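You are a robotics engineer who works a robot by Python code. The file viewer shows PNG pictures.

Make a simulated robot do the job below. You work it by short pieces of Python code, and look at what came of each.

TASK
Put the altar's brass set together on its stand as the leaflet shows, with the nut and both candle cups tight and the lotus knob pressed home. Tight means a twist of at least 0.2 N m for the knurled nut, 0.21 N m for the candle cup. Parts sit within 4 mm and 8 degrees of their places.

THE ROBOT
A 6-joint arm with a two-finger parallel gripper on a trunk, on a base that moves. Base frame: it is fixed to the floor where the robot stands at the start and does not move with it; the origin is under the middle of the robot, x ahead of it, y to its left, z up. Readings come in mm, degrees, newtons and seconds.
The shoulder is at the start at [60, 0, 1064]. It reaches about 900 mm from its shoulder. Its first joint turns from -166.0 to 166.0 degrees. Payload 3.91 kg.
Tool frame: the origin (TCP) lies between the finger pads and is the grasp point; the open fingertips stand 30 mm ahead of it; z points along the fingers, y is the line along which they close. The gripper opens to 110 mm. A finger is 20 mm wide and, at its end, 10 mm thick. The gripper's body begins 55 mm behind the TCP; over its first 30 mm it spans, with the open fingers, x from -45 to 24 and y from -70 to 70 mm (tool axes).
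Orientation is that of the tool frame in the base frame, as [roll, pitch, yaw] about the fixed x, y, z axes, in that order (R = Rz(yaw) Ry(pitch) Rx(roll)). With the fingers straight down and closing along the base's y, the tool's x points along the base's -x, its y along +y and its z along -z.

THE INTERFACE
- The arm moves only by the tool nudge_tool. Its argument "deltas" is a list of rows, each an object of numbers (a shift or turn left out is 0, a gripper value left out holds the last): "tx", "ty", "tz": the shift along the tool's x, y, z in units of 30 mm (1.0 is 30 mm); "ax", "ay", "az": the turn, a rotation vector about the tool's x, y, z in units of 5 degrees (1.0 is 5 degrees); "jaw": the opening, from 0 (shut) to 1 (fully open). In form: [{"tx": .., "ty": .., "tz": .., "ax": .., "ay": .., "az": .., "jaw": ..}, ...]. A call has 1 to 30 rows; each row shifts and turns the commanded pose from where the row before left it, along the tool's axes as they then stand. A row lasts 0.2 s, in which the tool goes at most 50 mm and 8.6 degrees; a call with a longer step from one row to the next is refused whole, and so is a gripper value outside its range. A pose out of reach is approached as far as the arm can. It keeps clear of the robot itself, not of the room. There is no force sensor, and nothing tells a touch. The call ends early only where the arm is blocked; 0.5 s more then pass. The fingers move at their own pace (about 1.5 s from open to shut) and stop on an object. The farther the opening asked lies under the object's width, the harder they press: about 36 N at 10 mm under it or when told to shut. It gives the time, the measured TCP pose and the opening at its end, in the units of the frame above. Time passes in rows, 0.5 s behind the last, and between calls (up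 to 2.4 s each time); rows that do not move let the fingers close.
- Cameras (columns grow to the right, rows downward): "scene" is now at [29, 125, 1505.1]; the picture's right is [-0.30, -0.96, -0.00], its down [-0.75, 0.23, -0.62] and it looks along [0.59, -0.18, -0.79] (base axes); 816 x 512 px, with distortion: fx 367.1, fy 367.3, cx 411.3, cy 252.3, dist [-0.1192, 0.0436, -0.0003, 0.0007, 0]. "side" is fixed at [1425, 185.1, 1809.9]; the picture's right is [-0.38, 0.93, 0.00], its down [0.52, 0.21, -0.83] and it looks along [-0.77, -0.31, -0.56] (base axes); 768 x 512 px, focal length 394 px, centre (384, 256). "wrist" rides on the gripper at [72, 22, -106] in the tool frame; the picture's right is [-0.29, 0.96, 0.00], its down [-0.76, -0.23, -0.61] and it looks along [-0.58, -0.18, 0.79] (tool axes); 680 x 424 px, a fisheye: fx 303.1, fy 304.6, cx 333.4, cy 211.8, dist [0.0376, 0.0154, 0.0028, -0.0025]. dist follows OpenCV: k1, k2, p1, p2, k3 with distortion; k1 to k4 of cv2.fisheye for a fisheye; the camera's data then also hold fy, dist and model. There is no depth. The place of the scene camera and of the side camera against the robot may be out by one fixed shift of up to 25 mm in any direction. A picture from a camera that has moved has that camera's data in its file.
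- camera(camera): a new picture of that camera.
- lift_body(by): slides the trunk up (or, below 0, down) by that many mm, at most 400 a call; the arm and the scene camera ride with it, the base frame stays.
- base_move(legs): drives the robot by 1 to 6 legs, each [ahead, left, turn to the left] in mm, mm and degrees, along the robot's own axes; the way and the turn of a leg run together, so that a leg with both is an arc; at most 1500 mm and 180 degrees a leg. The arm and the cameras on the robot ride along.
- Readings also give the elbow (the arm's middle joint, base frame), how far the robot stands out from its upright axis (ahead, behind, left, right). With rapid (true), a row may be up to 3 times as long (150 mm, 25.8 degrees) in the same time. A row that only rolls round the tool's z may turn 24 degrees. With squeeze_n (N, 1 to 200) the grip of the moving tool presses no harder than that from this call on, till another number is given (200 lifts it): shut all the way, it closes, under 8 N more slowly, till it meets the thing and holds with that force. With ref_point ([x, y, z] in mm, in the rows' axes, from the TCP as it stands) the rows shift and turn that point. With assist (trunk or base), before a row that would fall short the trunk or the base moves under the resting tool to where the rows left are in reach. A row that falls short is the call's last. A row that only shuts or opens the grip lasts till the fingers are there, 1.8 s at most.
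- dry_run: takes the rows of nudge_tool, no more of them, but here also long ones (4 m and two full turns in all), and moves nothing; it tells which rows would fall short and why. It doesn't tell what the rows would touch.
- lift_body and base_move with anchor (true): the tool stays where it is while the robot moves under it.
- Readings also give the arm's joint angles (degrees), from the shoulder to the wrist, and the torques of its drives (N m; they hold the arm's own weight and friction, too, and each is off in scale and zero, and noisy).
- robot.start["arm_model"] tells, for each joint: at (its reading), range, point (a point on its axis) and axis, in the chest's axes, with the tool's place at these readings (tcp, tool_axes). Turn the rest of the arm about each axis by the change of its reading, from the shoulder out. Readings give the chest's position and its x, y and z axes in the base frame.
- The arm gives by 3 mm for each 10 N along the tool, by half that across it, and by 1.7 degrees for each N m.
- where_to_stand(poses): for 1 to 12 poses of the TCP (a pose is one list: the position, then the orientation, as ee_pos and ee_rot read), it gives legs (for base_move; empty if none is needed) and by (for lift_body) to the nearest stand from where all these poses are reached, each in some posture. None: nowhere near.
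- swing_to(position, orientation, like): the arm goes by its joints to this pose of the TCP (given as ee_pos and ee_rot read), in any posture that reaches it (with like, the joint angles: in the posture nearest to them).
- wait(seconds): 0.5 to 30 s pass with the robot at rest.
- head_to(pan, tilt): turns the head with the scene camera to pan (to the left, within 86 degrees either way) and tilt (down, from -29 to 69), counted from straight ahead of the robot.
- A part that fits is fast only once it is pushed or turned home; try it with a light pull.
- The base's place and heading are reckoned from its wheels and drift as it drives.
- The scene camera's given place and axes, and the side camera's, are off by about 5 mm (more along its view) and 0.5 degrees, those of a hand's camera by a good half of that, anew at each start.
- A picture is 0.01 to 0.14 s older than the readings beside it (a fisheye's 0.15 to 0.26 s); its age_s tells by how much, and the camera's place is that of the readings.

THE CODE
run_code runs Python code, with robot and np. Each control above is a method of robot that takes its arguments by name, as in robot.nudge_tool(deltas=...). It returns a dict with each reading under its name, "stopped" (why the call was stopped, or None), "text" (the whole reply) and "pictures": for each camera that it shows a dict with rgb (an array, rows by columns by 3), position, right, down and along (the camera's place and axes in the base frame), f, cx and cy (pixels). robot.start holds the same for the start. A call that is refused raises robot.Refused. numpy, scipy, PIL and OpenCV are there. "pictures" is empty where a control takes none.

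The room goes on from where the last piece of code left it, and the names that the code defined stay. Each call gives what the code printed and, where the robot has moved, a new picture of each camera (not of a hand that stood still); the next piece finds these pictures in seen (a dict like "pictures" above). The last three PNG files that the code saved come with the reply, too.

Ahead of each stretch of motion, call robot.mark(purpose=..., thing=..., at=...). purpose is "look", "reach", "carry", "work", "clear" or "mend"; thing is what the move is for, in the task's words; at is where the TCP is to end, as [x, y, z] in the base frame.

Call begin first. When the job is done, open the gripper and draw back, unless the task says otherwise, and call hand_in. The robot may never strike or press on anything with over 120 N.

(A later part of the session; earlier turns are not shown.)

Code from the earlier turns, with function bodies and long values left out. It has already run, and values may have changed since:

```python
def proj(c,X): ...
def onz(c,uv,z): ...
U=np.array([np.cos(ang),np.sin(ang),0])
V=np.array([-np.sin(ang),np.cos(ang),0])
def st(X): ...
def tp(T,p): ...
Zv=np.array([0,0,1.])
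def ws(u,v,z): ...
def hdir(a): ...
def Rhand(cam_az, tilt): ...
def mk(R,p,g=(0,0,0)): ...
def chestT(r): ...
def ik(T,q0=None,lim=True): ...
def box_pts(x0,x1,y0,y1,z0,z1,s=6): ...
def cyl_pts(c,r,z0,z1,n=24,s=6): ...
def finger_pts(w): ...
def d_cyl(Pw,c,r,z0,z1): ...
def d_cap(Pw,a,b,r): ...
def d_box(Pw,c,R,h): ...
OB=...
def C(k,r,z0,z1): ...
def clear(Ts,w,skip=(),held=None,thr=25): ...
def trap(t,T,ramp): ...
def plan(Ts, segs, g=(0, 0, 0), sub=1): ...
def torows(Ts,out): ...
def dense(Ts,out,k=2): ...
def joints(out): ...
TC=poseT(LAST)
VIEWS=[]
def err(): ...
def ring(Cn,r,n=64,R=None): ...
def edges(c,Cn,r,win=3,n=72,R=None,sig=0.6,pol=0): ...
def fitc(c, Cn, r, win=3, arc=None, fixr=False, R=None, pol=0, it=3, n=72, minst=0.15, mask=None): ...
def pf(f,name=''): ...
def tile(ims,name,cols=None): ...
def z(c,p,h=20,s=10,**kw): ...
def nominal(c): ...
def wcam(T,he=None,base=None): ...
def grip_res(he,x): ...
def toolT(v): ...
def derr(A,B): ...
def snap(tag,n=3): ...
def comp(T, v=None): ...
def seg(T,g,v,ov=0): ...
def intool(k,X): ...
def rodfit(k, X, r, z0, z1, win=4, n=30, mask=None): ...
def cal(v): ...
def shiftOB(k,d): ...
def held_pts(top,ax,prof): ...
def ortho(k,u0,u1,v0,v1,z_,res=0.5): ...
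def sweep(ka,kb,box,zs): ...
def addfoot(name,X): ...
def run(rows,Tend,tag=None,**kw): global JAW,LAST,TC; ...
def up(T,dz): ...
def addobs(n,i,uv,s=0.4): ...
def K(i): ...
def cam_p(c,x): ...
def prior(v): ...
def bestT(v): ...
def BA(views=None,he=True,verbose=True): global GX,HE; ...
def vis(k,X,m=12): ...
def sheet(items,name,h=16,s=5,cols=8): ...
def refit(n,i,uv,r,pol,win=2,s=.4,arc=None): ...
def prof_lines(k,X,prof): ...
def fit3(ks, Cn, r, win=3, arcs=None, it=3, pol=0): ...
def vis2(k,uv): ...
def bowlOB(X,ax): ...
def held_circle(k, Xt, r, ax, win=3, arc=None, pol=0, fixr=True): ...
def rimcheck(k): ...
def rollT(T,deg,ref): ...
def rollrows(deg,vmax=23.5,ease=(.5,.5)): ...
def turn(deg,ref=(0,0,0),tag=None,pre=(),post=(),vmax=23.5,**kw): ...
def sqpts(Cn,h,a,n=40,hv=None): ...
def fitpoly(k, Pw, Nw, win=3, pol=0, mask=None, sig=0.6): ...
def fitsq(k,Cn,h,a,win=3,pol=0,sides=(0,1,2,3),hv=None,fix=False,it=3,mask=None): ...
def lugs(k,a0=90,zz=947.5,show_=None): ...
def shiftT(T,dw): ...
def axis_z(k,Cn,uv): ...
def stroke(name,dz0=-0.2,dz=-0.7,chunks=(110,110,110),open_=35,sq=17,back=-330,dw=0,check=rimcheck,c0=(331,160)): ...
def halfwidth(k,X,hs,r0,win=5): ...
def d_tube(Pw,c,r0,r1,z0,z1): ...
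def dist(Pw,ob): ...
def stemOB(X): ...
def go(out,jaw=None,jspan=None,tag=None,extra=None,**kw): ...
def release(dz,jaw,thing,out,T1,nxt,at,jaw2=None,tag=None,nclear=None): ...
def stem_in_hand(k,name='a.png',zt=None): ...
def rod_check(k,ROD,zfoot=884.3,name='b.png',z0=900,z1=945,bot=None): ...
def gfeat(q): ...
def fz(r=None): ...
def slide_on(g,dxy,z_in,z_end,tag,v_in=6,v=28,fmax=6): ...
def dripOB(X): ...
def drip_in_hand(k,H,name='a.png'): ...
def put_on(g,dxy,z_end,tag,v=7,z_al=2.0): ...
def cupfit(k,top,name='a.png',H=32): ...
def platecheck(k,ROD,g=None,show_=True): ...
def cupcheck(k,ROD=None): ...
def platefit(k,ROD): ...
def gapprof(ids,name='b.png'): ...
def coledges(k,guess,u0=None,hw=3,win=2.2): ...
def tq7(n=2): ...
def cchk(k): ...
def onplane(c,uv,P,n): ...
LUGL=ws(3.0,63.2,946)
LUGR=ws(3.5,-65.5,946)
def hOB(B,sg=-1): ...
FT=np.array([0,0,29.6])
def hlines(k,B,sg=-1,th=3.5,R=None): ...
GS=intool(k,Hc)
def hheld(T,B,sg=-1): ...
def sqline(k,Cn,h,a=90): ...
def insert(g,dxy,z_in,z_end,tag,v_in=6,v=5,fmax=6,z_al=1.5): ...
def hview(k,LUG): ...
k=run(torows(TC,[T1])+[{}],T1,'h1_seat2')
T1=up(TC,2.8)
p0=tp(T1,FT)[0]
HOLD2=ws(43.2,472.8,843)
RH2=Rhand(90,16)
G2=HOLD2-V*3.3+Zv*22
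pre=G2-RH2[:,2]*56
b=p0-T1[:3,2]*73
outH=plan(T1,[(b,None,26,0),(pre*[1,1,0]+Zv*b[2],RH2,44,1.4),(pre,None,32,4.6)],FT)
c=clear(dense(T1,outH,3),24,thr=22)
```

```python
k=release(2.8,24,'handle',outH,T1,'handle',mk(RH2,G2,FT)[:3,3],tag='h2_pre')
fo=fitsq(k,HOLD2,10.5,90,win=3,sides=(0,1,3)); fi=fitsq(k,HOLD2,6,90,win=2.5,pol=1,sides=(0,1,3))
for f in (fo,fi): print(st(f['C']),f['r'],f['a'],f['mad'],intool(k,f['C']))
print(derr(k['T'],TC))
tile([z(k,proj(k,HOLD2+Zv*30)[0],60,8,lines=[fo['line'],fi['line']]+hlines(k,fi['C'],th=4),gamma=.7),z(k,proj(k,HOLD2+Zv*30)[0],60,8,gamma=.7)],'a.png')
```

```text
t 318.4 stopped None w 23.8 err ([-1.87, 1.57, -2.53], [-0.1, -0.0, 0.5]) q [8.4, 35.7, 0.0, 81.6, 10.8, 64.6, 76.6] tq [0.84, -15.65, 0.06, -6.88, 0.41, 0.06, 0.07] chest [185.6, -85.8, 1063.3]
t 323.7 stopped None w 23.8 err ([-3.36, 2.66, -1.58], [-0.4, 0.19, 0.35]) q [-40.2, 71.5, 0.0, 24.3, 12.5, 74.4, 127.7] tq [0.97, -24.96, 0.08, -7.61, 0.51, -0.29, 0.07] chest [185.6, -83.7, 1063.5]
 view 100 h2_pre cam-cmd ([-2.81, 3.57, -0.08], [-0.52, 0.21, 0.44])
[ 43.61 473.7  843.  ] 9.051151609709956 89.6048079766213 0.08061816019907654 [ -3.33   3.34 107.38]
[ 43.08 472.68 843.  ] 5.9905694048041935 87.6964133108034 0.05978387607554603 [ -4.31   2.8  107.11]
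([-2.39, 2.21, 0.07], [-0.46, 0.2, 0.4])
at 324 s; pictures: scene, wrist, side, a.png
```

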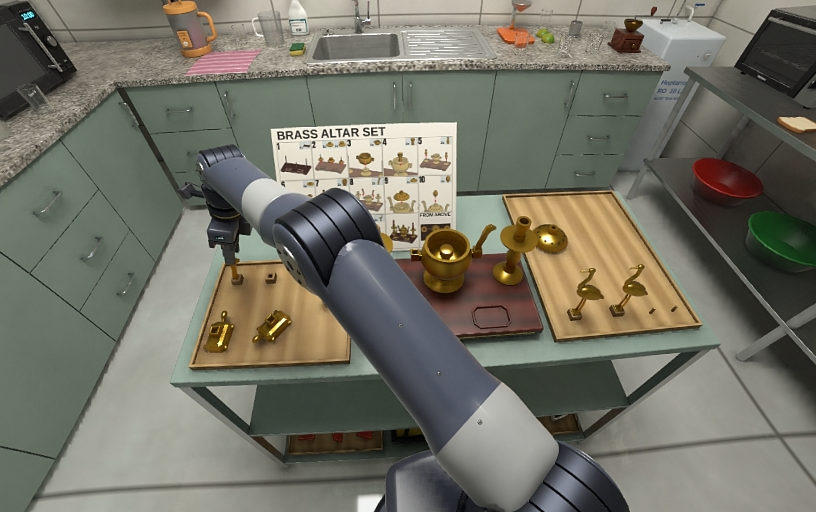

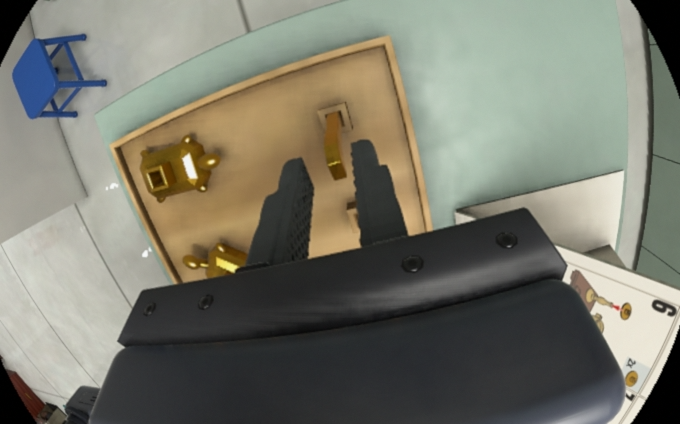

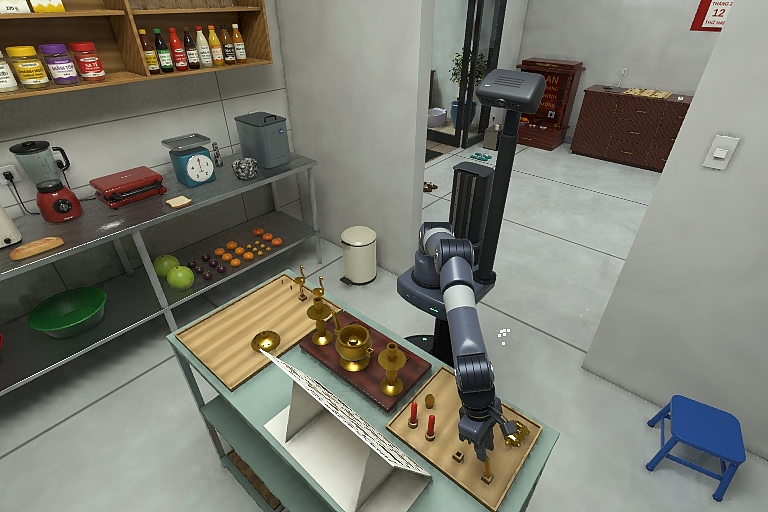

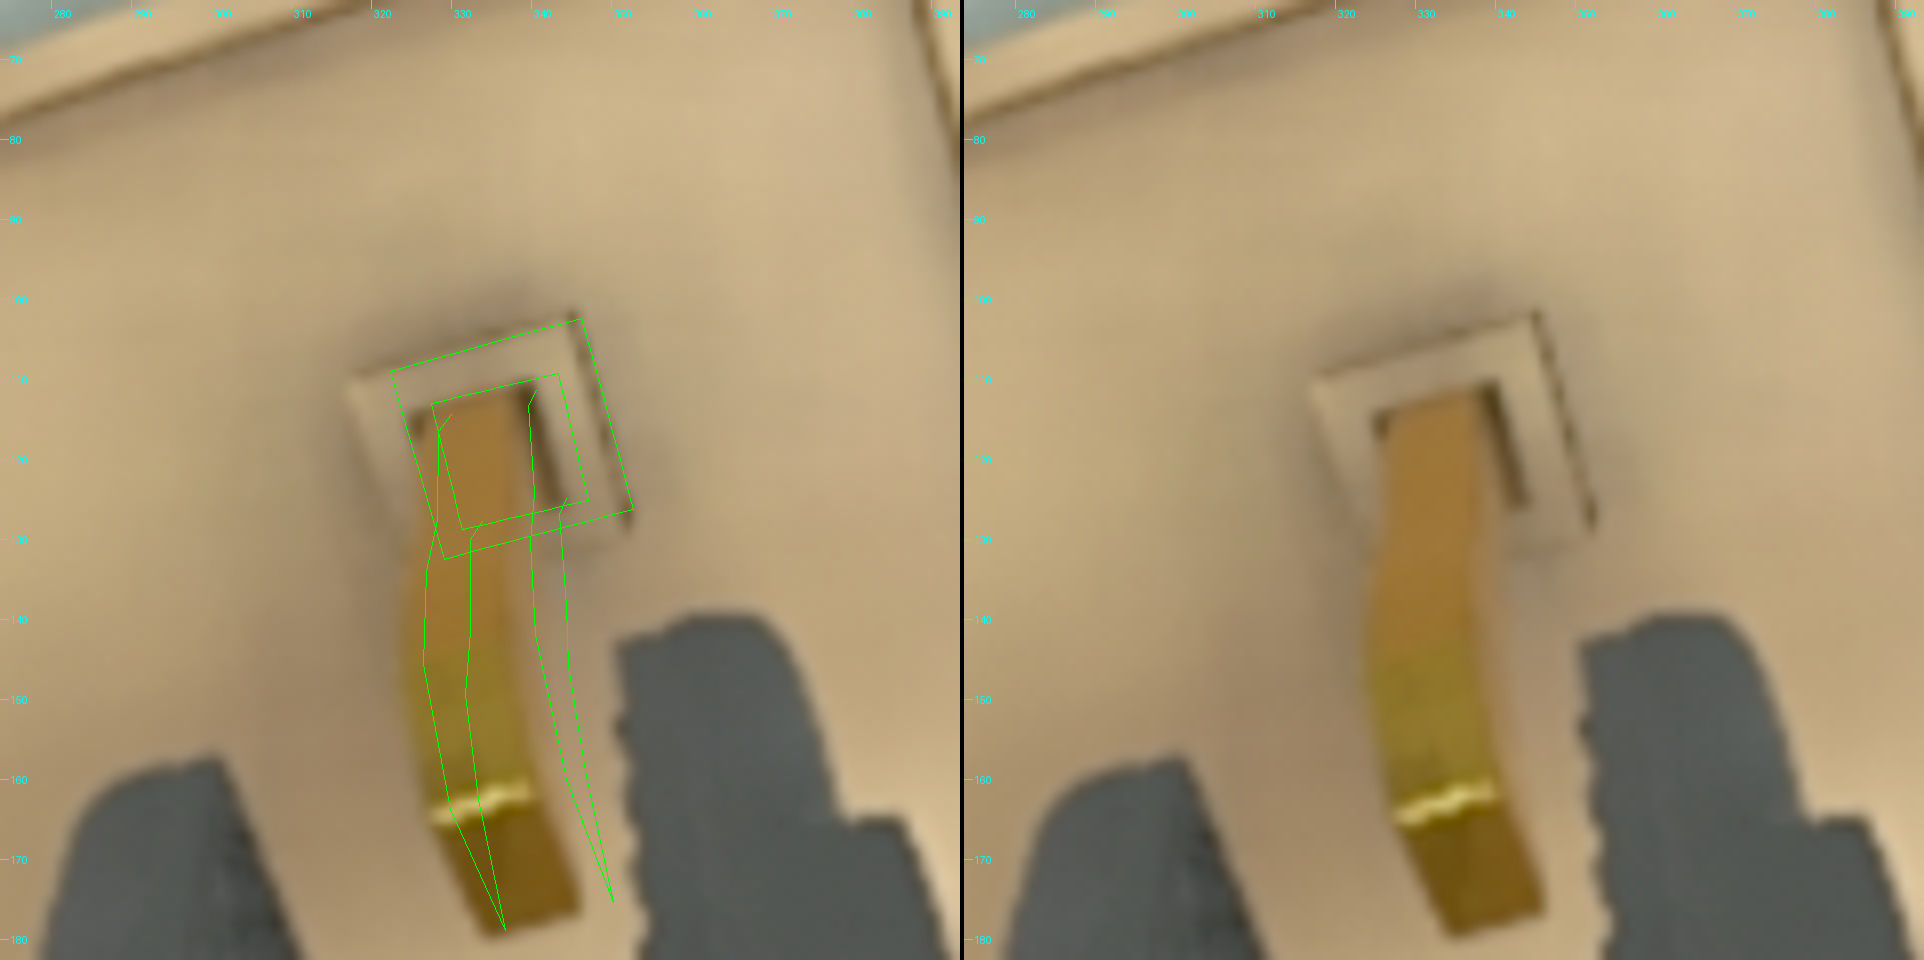

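```python
a,b,c=[onz(k,uv,843) for uv in ((324.3,114),(340.2,109.6),(344.6,125.8))]
print(st(a),st(b),st(c)); Hc=(a+c)/2; print(st(Hc),intool(k,Hc))
off=k['T'][:3,3]-TC[:3,3]
G2b=Hc-V*3.3+Zv*22-off*[1,1,0]*0.8; print(st(G2b),st(G2))
k=go(plan(TC,[(G2b,None,20,0)],FT),extra=[{},{'jaw':0},{}],tag='h2_grip'); print(fz()); print(derr(k['T'],TC))
tile([z(k,(331,145),25,18,gamma=.7),z(K(95),(331,145),25,18,gamma=.7)],'a.png')
```

```text
[ 34.91 478.86 843.  ] [ 47.02 478.78 843.  ] [ 46.88 466.45 843.  ]
[ 40.9  472.65 843.  ] [ -4.32   0.62 107.11]
[ 42.81 467.58 865.  ] [ 43.2 469.5 865. ]
t 326.1 stopped None w 7.9 err ([-1.6, 2.73, -1.55], [-0.2, 0.1, 0.13]) q [-41.0, 77.1, 0.0, 22.2, 12.7, 70.6, 128.1] tq [-0.24, -26.07, 0.04, -7.44, 0.63, 0.02, 0.1] chest [185.8, -83.7, 1063.4]
 view 101 h2_grip cam-cmd ([-2.22, 4.32, -0.84], [-0.29, 0.14, 0.11])
0.2
([-0.54, 1.18, -0.13], [-0.25, 0.12, 0.12])
at 326 s; pictures: scene, wrist, side, a.png
```

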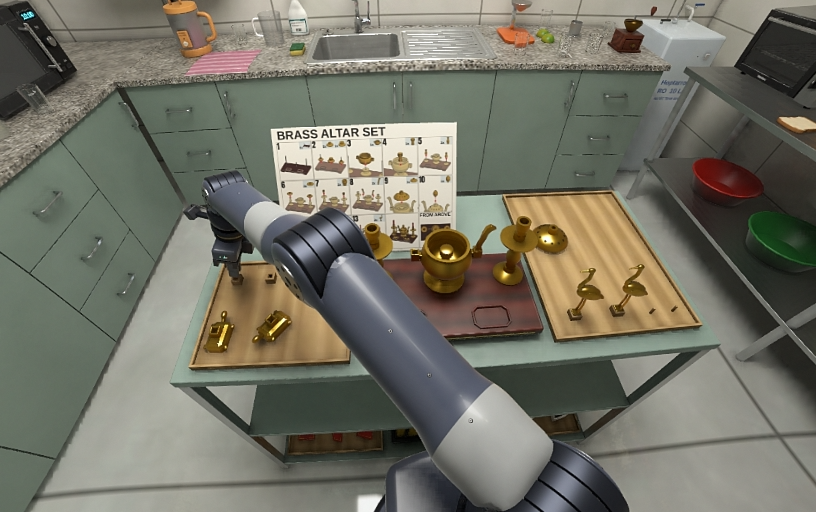

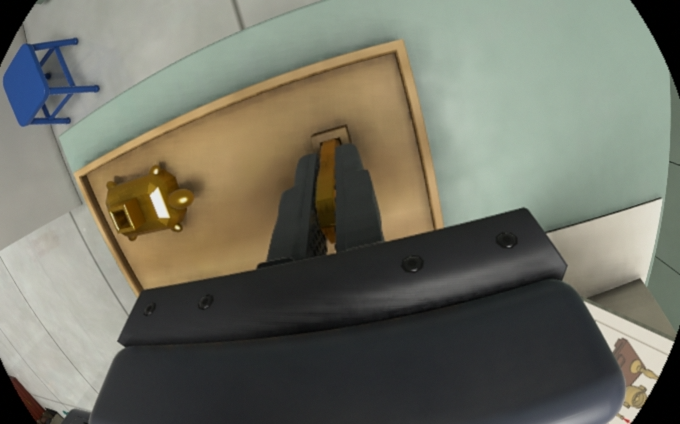

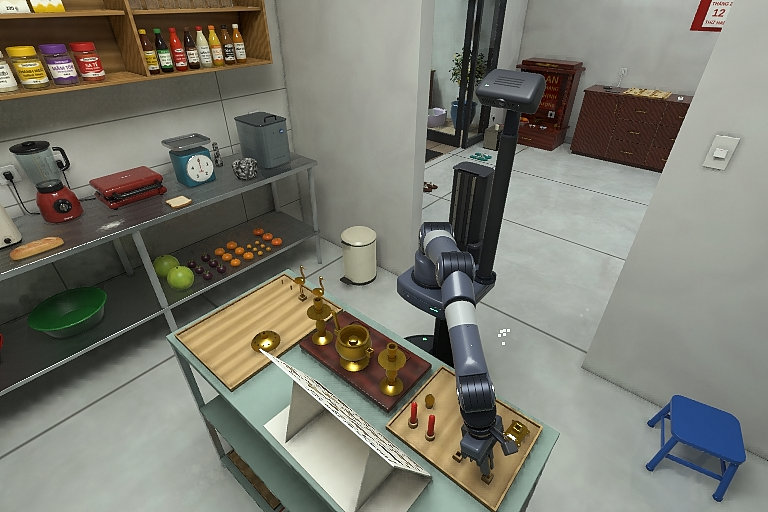

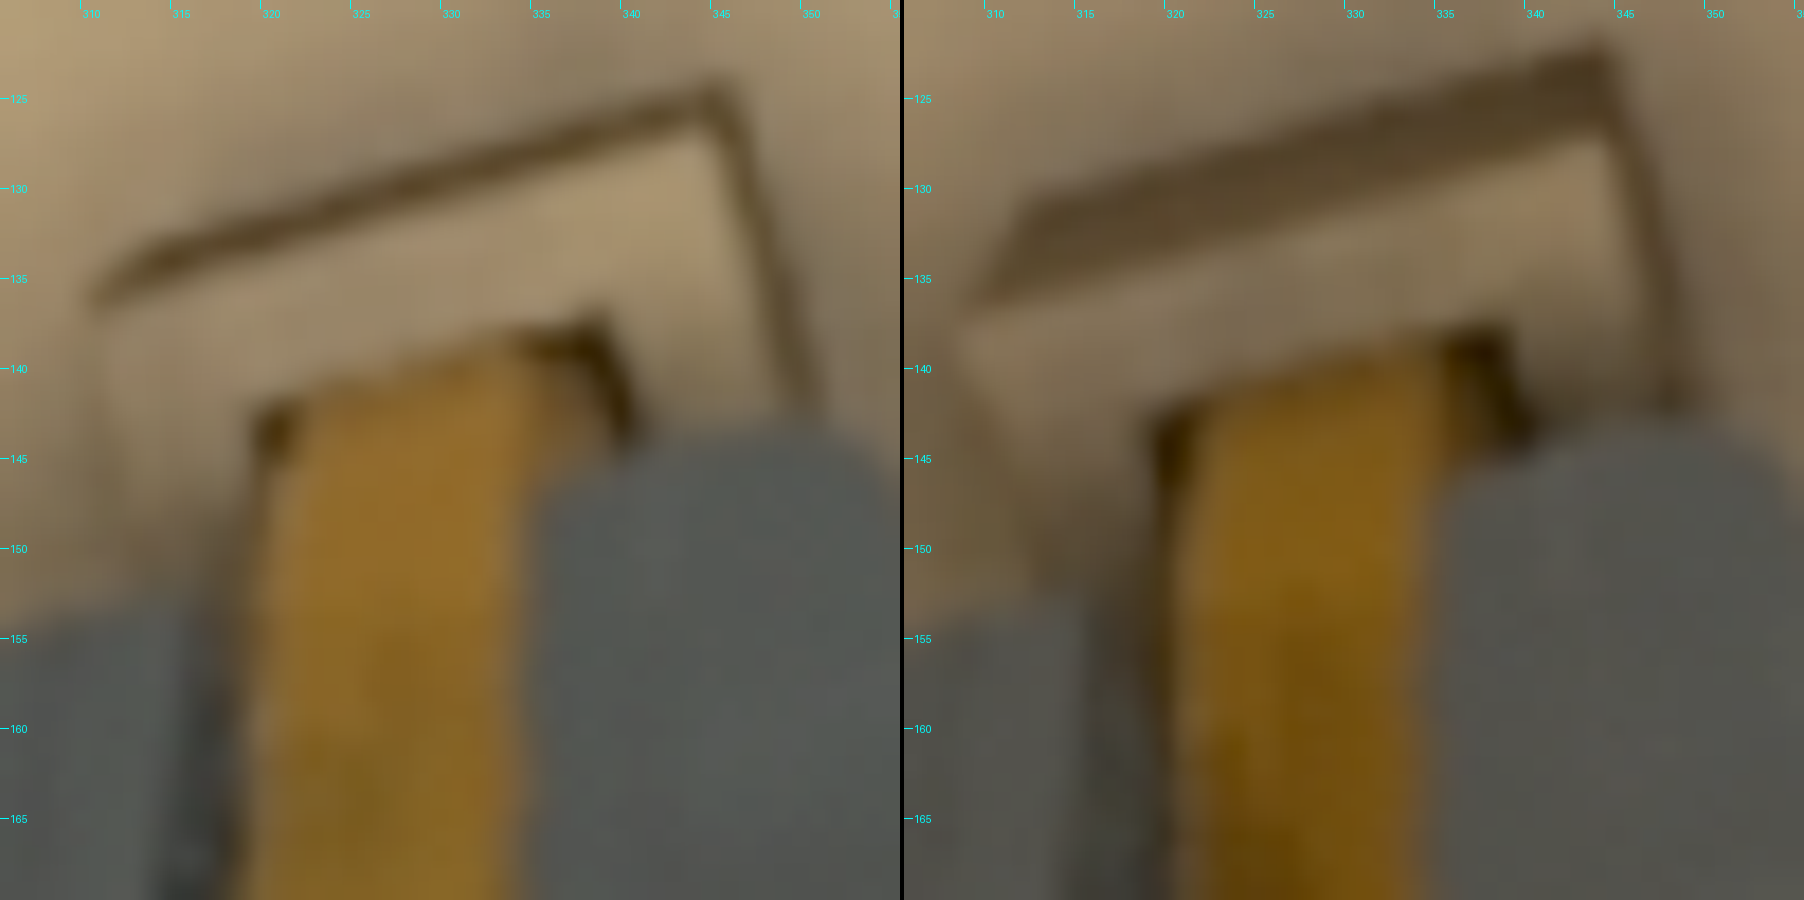

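```python
a,b=onz(k,(319.3,142.3),843),onz(k,(339.2,136.7),843); c,d=onz(k,(309.7,137),843),onz(k,(344.8,126.6),843)
print(st(a),st(b),st(c),st(d))
Hc=((a+b)/2-V*6+(c+d)/2-V*10.5)/2; GS=intool(k,Hc); print(st(Hc),GS)
OB.pop('h2',None); hp=hheld(k['T'],Hc)
from scipy.interpolate import PchipInterpolator,CubicHermiteSpline
def hermite(keys,t):
    tk=np.array([x[0] for x in keys],float); y=np.array([x[1] for x in keys],float)
    if len(tk)==1: return np.full(len(t),y[0])
    dy=PchipInterpolator(tk,y).derivative()(tk); dy[0]=dy[-1]=0
    return CubicHermiteSpline(tk,y,dy)(np.clip(t,tk[0],tk[-1]))
def ramp(t,t0,t1,r=2.5):
    return np.array([float(trap(x-t0,t1-t0,min(r,(t1-t0)/2))) for x in t])
def path(N,u,v,zz,az,tilt,g):
    # each of u,v,zz,az,tilt: an array over the rows 1..N
    out=[mk(Rhand(a_,t_),ws(u_,v_,z_),g) for u_,v_,z_,a_,t_ in zip(*[np.broadcast_to(x,(N,)) for x in (u,v,zz,az,tilt)])]
    rr=torows(TC,out); print('max step %.1f mm %.1f deg'%(max(np.linalg.norm([x['tx'],x['ty'],x['tz']])*30 for x in rr),max(np.linalg.norm([x['ax'],x['ay'],x['az']])*5 for x in rr)))
    return out
s0=st(tp(TC,GS)[0]); s1=st(LUGL)+[0,0,27]; print(s0,s1)
N=30; t=np.arange(1,N+1.)
zz=s0[2]+22*ramp(t,0,4.5,2)+(1050-s0[2]-22)*ramp(t,3,17,3)+(s1[2]-1050)*ramp(t,24.5,30,2.5)
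w=ramp(t,4,27,5)
az=90+180*ramp(t,3.6,27.6,2); tilt=16-14*np.sin(np.radians(az-90))**1.0*1.0
outH=path(N,s0[0]+(s1[0]-s0[0])*ramp(t,4,22,4),s0[1]+(s1[1]-s0[1])*w,zz,az,tilt,GS)
print(clear(dense(TC,outH,3),8,held=hp,thr=25)); print(joints(outH))
for T,a_ in zip(outH,az): print(st(tp(T,GS)[0]),round(a_))
print(robot.dry_run(deltas=torows(TC,outH))['text'][:300])
```

```text
[ 36.19 479.15 843.  ] [ 48.02 479.15 843.  ] [ 31.79 483.61 843.  ] [ 52.64 483.81 843.  ]
[ 42.16 473.18 843.  ] [-1.56  0.03 51.85]
[ 42.83 472.22 843.19] [  3.   63.2 973. ]
max step 28.2 mm 8.4 deg
{('fing', 'hold2'): (20.3, 0), ('held', 'table'): (1.9, 0), ('held', 'hold2'): (-6.8, 4), ('held', 'cupL'): (14.8, 60), ('held', 'bowlC'): (9.6, 89)}
('qmin', array([-40.6 ,  34.27,   0.  ,   8.32, -15.46,  70.9 , -66.31]), 'qmax', array([-18.55,  77.94,   0.  ,  73.68,  12.78,  93.18, 128.18]), 'end', array([-19.73,  37.5 ,   0.  ,  73.68, -15.46,  74.9 , -65.07]), 'step', array([ 1.85,  4.51,  0.  ,  5.95,  2.54,  6.6 , 10.02]))
[ 42.83 472.22 845.39] 90
[ 42.83 472.22 851.99] 90
[ 42.83 472.22 860.24] 90
[ 42.83 472.22 867.44] 90
[ 42.48 469.94 876.39] 94
[ 41.41 463.13 890.39] 101
[ 39.63 451.77 907.19] 110
[ 37.14 435.86 923.99] 118
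[ 34.3  415.41 940.79] 126
[ 31.45 392.69 957.59] 134
[ 28.61 369.96 974.39] 142
[ 25.76 347.24 991.2 ] 151
[  22.92  324.52 1008.  ] 159
[  20.07  301.79 1024.8 ] 167
[  17.23  279.07 1038.8 ] 175
[  14.38  256.35 1047.2 ] 183
[  11.54  233.62 1050.  ] 191
[   8.69  210.9  1050.  ] 200
[   6.2   188.18 1050.  ] 208
[   4.42  165.45 1050.  ] 216
[   3.36  142.73 1050.  ] 224
[   3.    120.01 1050.  ] 232
[   3.     99.56 1050.  ] 241
[   3.     83.65 1050.  ] 249
[   3.     72.29 1048.72] 257
[   3.     65.47 1038.45] 265
[   3.     63.2  1017.92] 269
[  3.    63.2  993.53] 270
[  3.    63.2  978.13] 270
[  3.   63.2 973. ] 270
every row is in reach
at 326 s; pictures: scene, wrist, side
```

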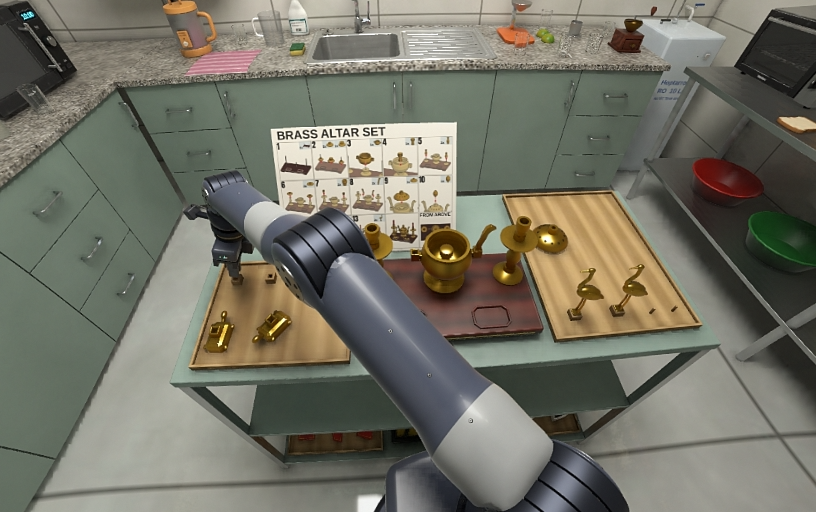

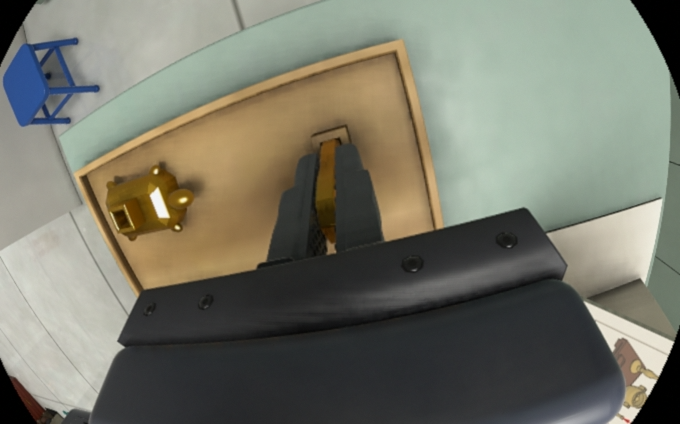

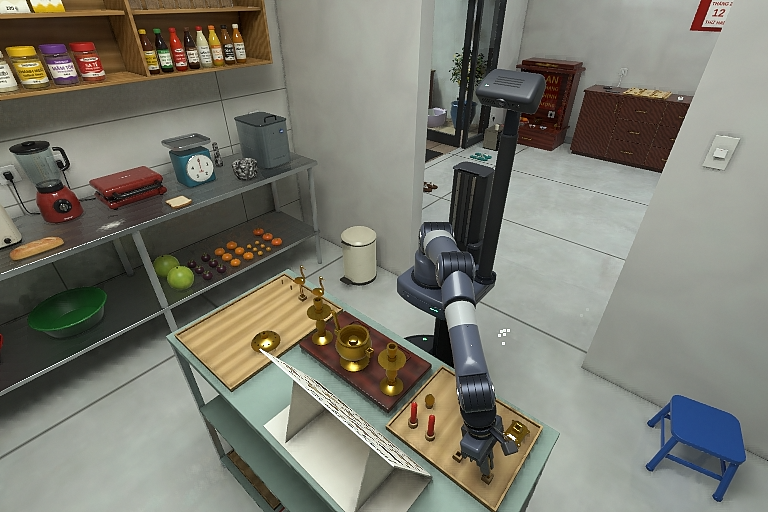

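```python
outH=path(N,s0[0]+(s1[0]-s0[0])*ramp(t,3.6,12,3),s0[1]+(s1[1]-s0[1])*ramp(t,3.8,26.5,4),zz,az,tilt,GS)
c=clear(dense(TC,outH,3),8,held=hp,thr=25); print(c); print(joints(outH))
assert min(v[0] for kk,v in c.items() if kk[1] not in('table','hold2'))>8
robot.mark(purpose='carry',thing='handle',at=mk(Rhand(270,16),LUGL,GS)[:3,3].tolist())
go(outH); k=run([{}],TC,'h2_over'); print(fz())
Sx=tp(k['T'],GS)[0]
fi=fitsq(k,LUGL,5.8,270,win=2.5,pol=1,sides=(0,1,3),mask=lambda p:p[:,1]<143); fo=fitsq(k,LUGL,8,270,win=2.5,pol=-1,sides=(0,1,3),mask=lambda p:p[:,1]<143)
for f in (fi,fo): print(st(f['C']),round(f['r'],2),round(f['a'],1),round(f['mad'],2),f['n'],intool(k,f['C']).round(2))
print('tenon st',st(Sx),'derr',derr(k['T'],TC))
rimcheck(k)
tile([z(k,(331,140),20,22,lines=[fi['line'],fo['line'],sqline(k,Sx-Zv*13.5,4.5),sqline(k,Sx,4.5)],gamma=.5),z(k,(331,140),20,22,gamma=.5)],'a.png')
```

```text
max step 27.4 mm 8.4 deg
{('fing', 'hold2'): (20.3, 0), ('held', 'table'): (1.9, 0), ('held', 'hold2'): (-6.8, 4), ('held', 'cupL'): (14.8, 59), ('held', 'bowlC'): (9.6, 89)}
('qmin', array([-40.6 ,  34.19,   0.  ,  17.41, -15.46,  70.9 , -66.31]), 'qmax', array([-18.19,  76.9 ,   0.  ,  73.68,  12.78,  89.61, 128.18]), 'end', array([-19.73,  37.5 ,   0.  ,  73.68, -15.46,  74.9 , -65.07]), 'step', array([ 1.94,  4.24,  0.  ,  5.28,  2.53,  4.81, 10.11]))
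t 332.4 stopped None w 7.9 err ([-2.4, 2.34, -0.37], [-0.4, 0.1, 0.17]) q [-20.3, 37.6, 0.0, 74.0, -15.7, 75.0, -64.5] tq [1.02, -16.69, -0.09, -7.25, -0.09, 0.18, 0.07] chest [186.0, -84.7, 1062.2]
t 332.7 stopped None w 7.9 err ([-2.21, 2.4, -0.27], [-0.4, 0.19, 0.14]) q [-20.3, 37.6, 0.0, 73.9, -15.7, 75.0, -64.6] tq [0.85, -17.33, 0.09, -7.19, -0.13, 0.23, 0.06] chest [186.0, -84.7, 1062.1]
 view 102 h2_over cam-cmd ([0.69, 2.39, -0.51], [-0.24, 0.08, -0.01])
-0.4
[  3.52  62.91 946.  ] 5.96 272.2 0.03 19 [-8.58 -0.69 78.24]
[  3.6   62.97 946.  ] 8.15 270.6 0.01 19 [-8.63 -0.77 78.22]
tenon st [  2.87  63.59 973.3 ] derr ([-0.03, 0.67, 0.23], [-0.32, 0.14, 0.07])
rim in tool [57.97 -0.51 80.35] world [  3.46  -1.54 962.68] mad 0.09 28
at 333 s; pictures: scene, wrist, side, a.png
```

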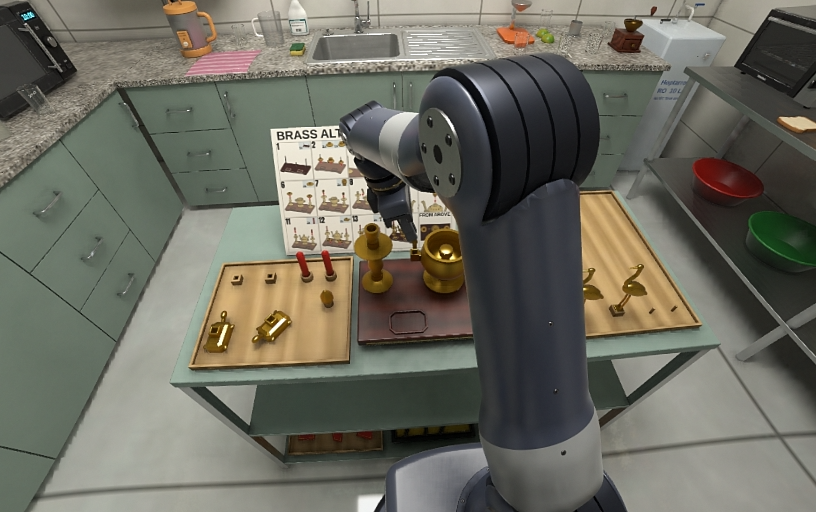

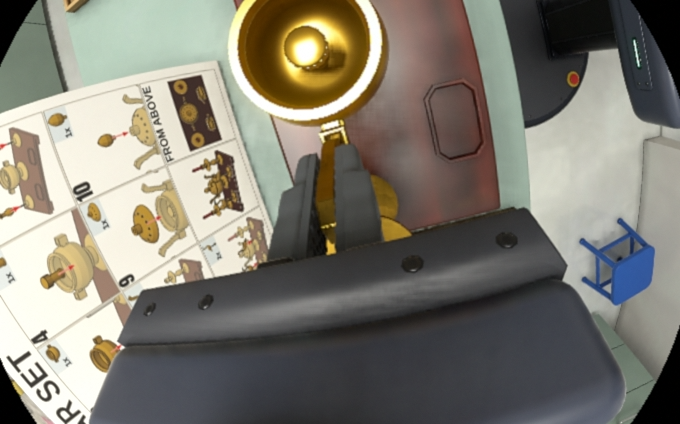

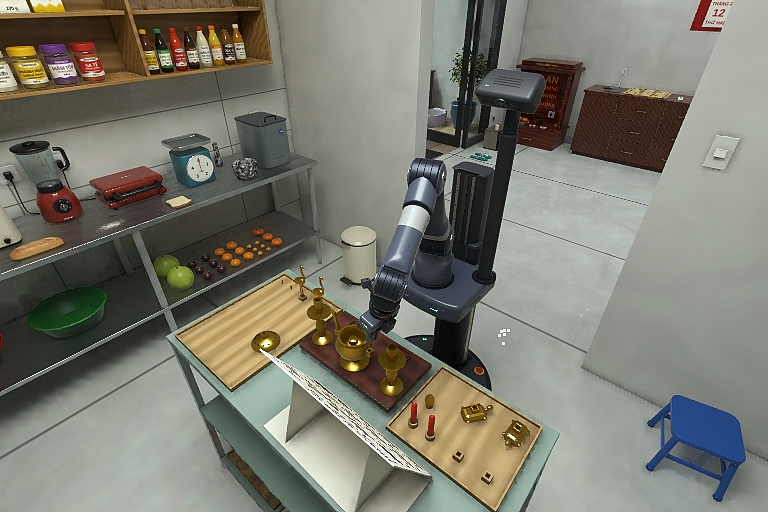

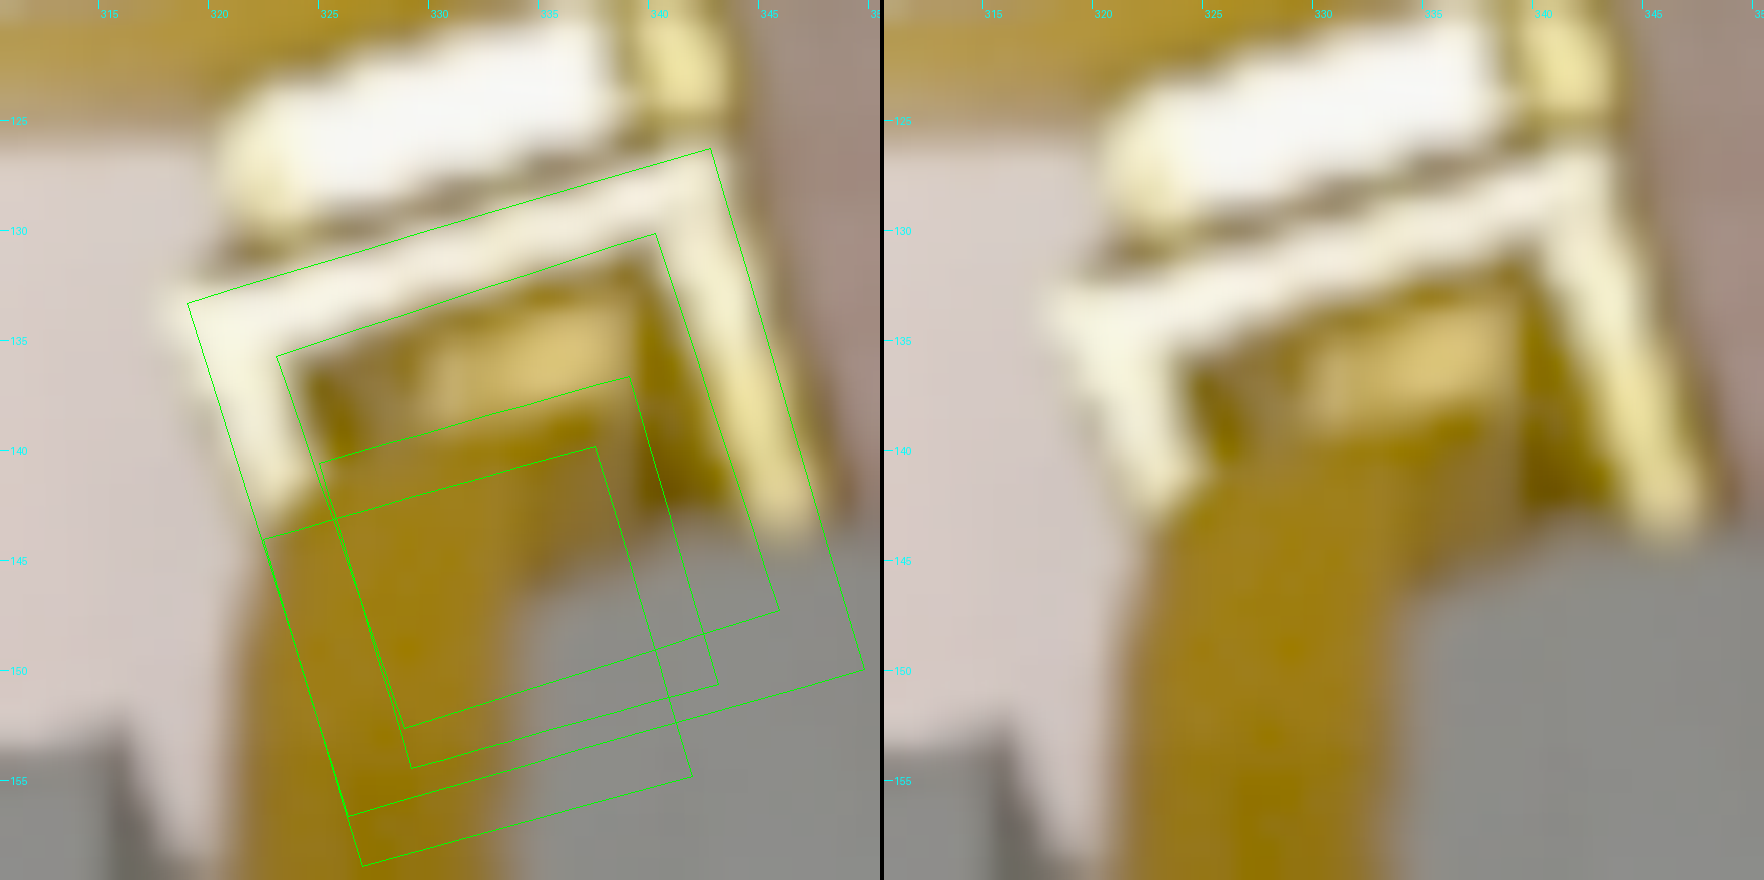

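```python
k=insert(GS,U*0.55-V*1.3,946+11,941.6,'h2_in'); hview(k,LUGL); rimcheck(k)
```

```text
t 334.2 stopped None w 7.9 err ([-1.79, 2.33, -1.17], [-0.4, 0.19, 0.14]) q [-20.1, 38.7, 0.0, 75.1, -15.9, 72.8, -64.0] tq [0.73, -17.34, 0.0, -6.35, -0.12, 0.08, 0.09] chest [186.0, -84.6, 1062.2]
Fz -0.4 -0.0
t 335.6 stopped None w 7.9 err ([-1.73, 2.46, 1.73], [-0.2, 0.1, 0.17]) q [-20.1, 39.7, 0.0, 75.8, -15.9, 70.9, -63.6] tq [1.79, -14.86, 0.01, -4.74, -0.42, 0.32, 0.08] chest [185.8, -84.4, 1062.3]
 view 103 h2_in cam-cmd ([-1.16, 3.93, 3.29], [0.03, 0.06, 0.17])
Fz 5.5
lug [  2.95  64.08 946.  ] 8.2 90.2 0.06 14 [-1.26 -0.15 50.92] GS [-1.56  0.03 51.85]
rim in tool [65.61  0.26 52.11] world [  2.77  -0.49 963.39] mad 0.05 21
at 336 s; pictures: scene, wrist, side, a.png
```

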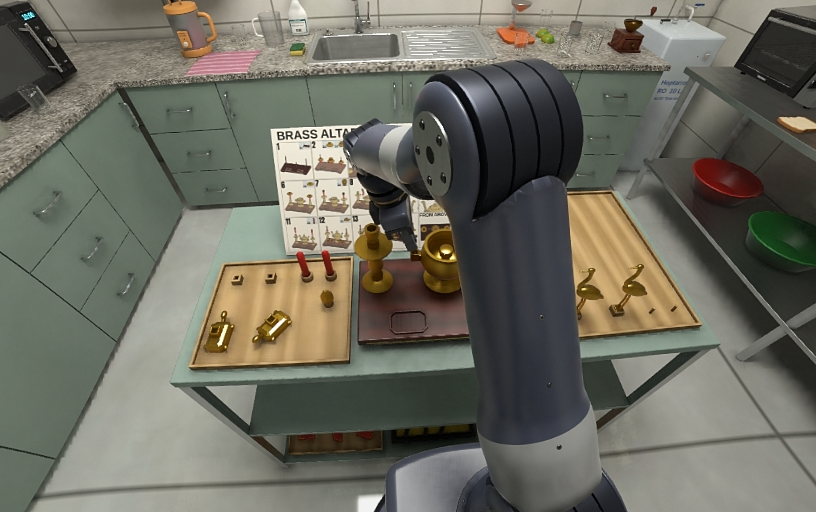

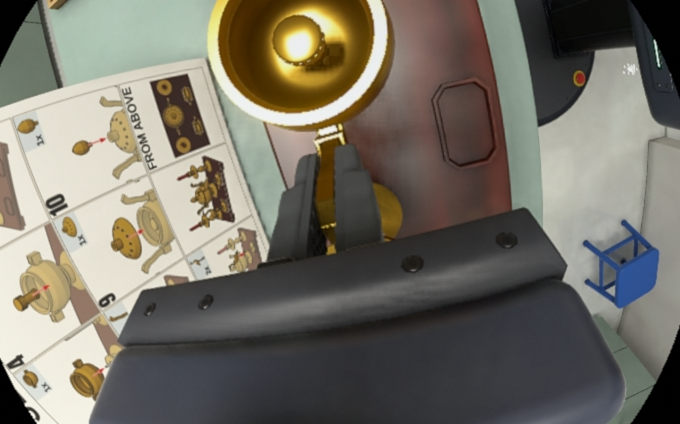

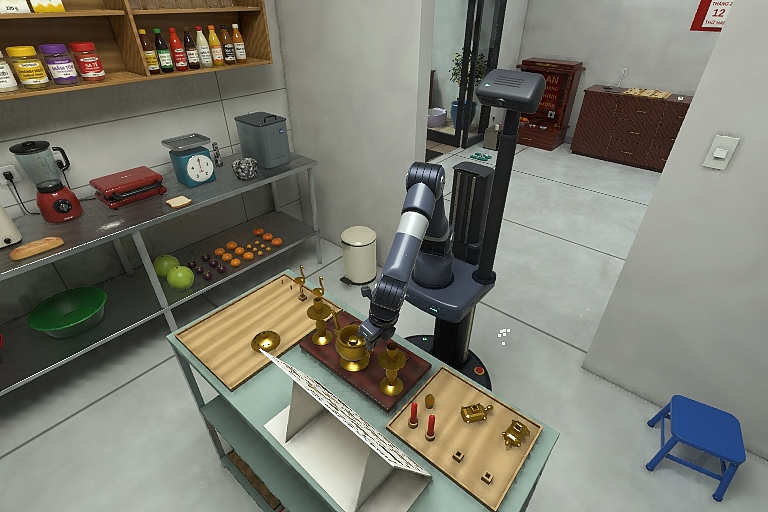

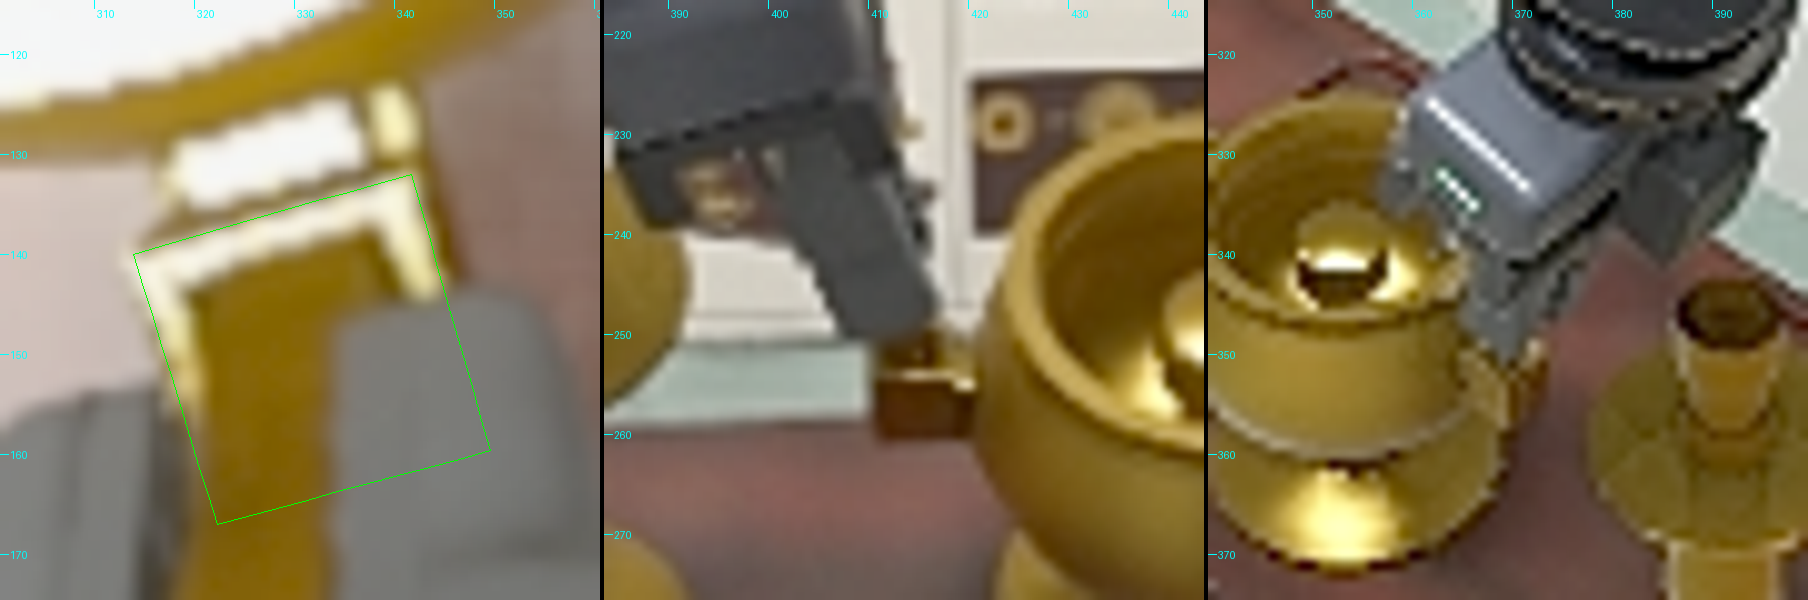

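```python
OB['hL']=hOB(LUGL-Zv*1.8,+1)
LID=ws(124.7,-289.7,874.3)
ims=[]
for i in range(len(VIEWS)):
    kk=K(i); p=proj(kk,LID-Zv*20)[0]; D=np.linalg.norm(LID-kk['position'])
    if 20<p[0]<660 and 15<p[1]<410 and vis2(kk,p) and D<520:
        d=LID-kk['position']; print(i,kk['tag'],round(D),'elev',round(np.degrees(np.arcsin(-d[2]/D))),p.round(0))
for i in (11,12,47,56,57,69): 
    kk=K(i); D=np.linalg.norm(LID-kk['position']); h=int(60*310/D); ims.append(z(kk,proj(kk,LID-Zv*20)[0],h,max(1,int(300/h)),gamma=.8))
tile(ims,'a.png',3)
```

```text
10 foot2_down 502 elev 18 [ 51. 356.]
11 ped_pre 232 elev 65 [491. 198.]
29 nut_t1 411 elev 29 [126. 264.]
30 nut_t1b 411 elev 29 [128. 265.]
33 nut_t3 412 elev 28 [128. 268.]
47 stem2_pre 346 elev 33 [632. 133.]
49 stem2_above 405 elev 50 [380. 211.]
at 336 s; pictures: a.png
```

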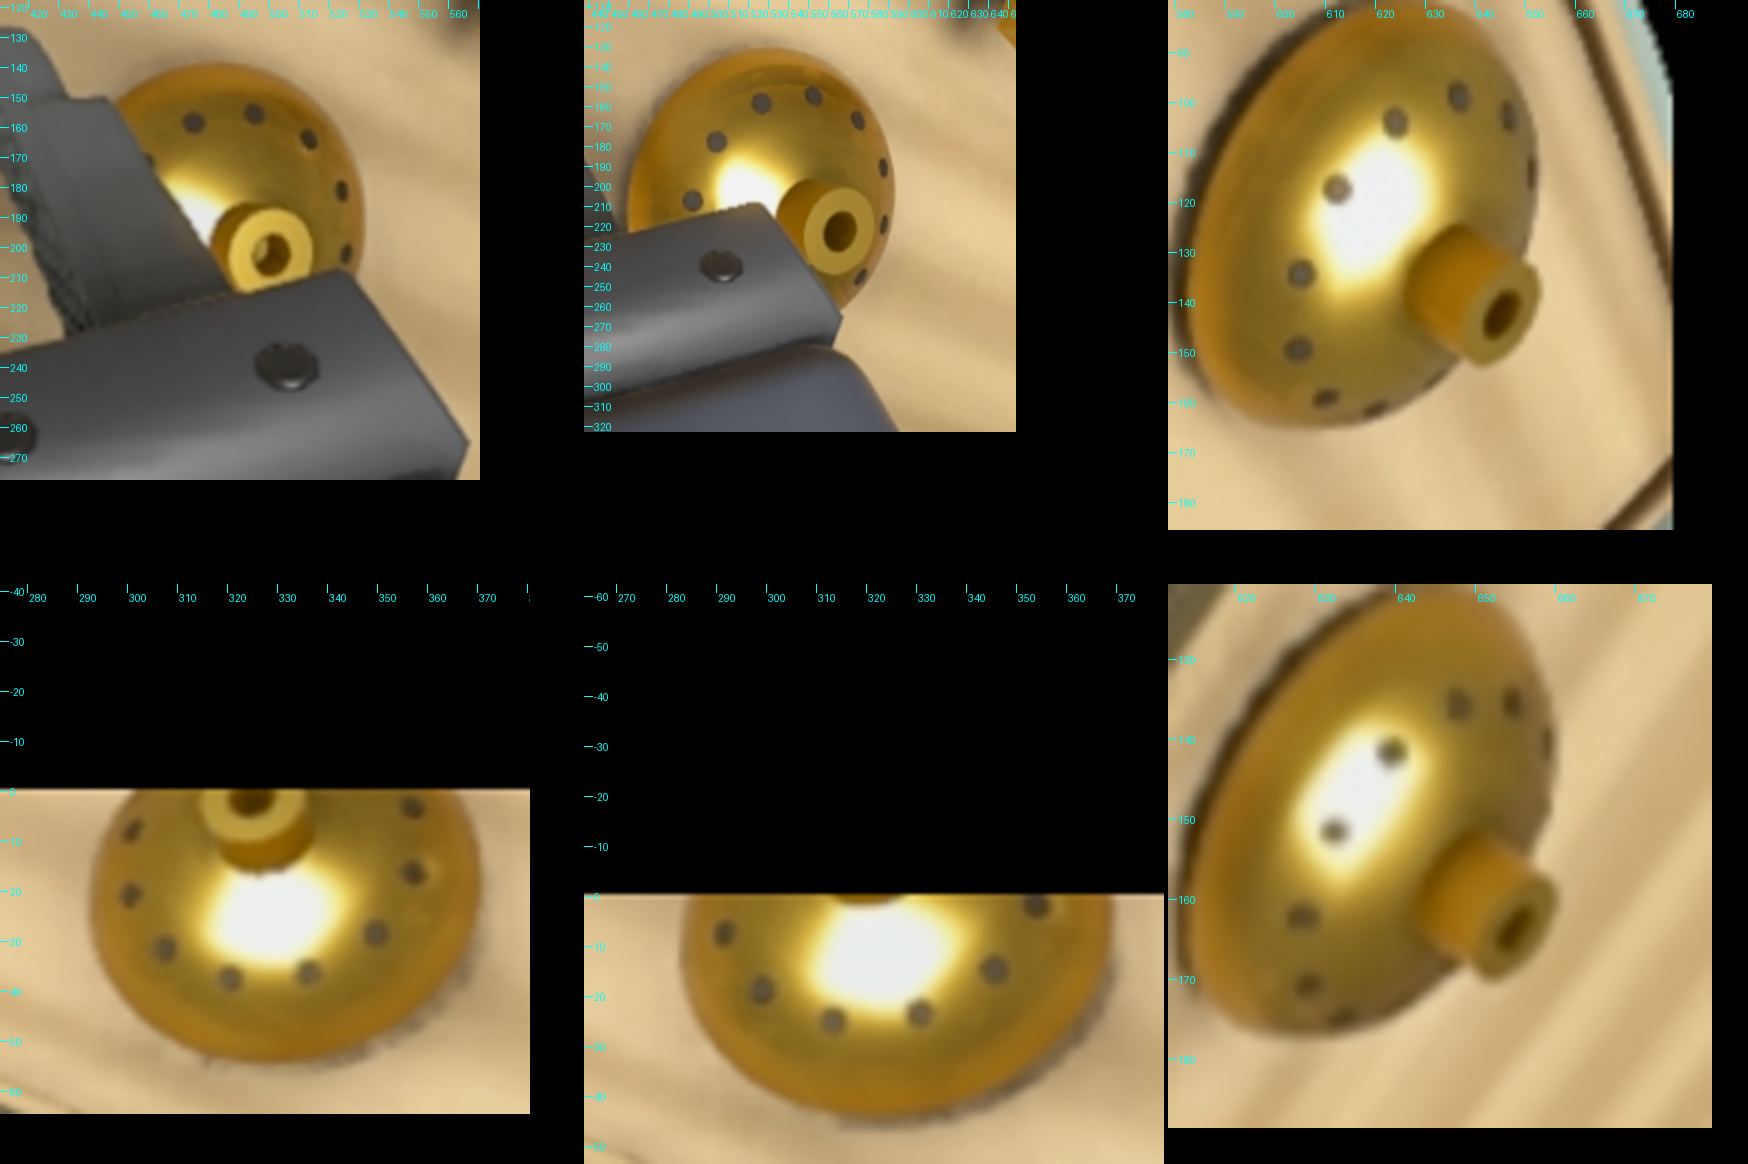

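```python
ks=[K(i) for i in (11,12,47,69)]
Xh,rh=fit3(ks,LID,5,win=3,pol=1); Xo,ro=fit3(ks,Xh,10.5,win=2.5)
ims=[]
for i in (47,69,29,10,12,49):
    kk=K(i); f=fitc(kk,Xo,10.5,win=2.5); X=f['C']; D=np.linalg.norm(LID-kk['position']); h=int(58*310/D); print(i,st(X),f['r'])
    ims.append(z(kk,proj(kk,LID-Zv*22)[0],h,max(1,int(310/h)),gamma=.8,lines=prof_lines(kk,X,[(0,10.5),(14,10.5),(39,46),(46,38)])))
tile(ims,'a.png',3)
```

```text
fit3 [ 124.5  -289.92  873.84] r 5.15 mad 0.40 [72, 31, 96, 58]
fit3 [ 124.38 -289.77  873.51] r 11.21 mad 0.20 [59, 39, 92, 56]
47 [ 124.67 -290.61  873.51] 10.77959092529035
69 [ 122.88 -292.12  873.51] 10.557159265950599
29 [ 121.55 -286.06  873.51] 8.784660073516372
10 [ 123.98 -289.15  873.51] 10.406885669707597
12 [ 124.23 -289.78  873.51] 11.12957619140944
49 [ 118.18 -284.42  873.51] 16.285775792509934
at 336 s; pictures: a.png
```

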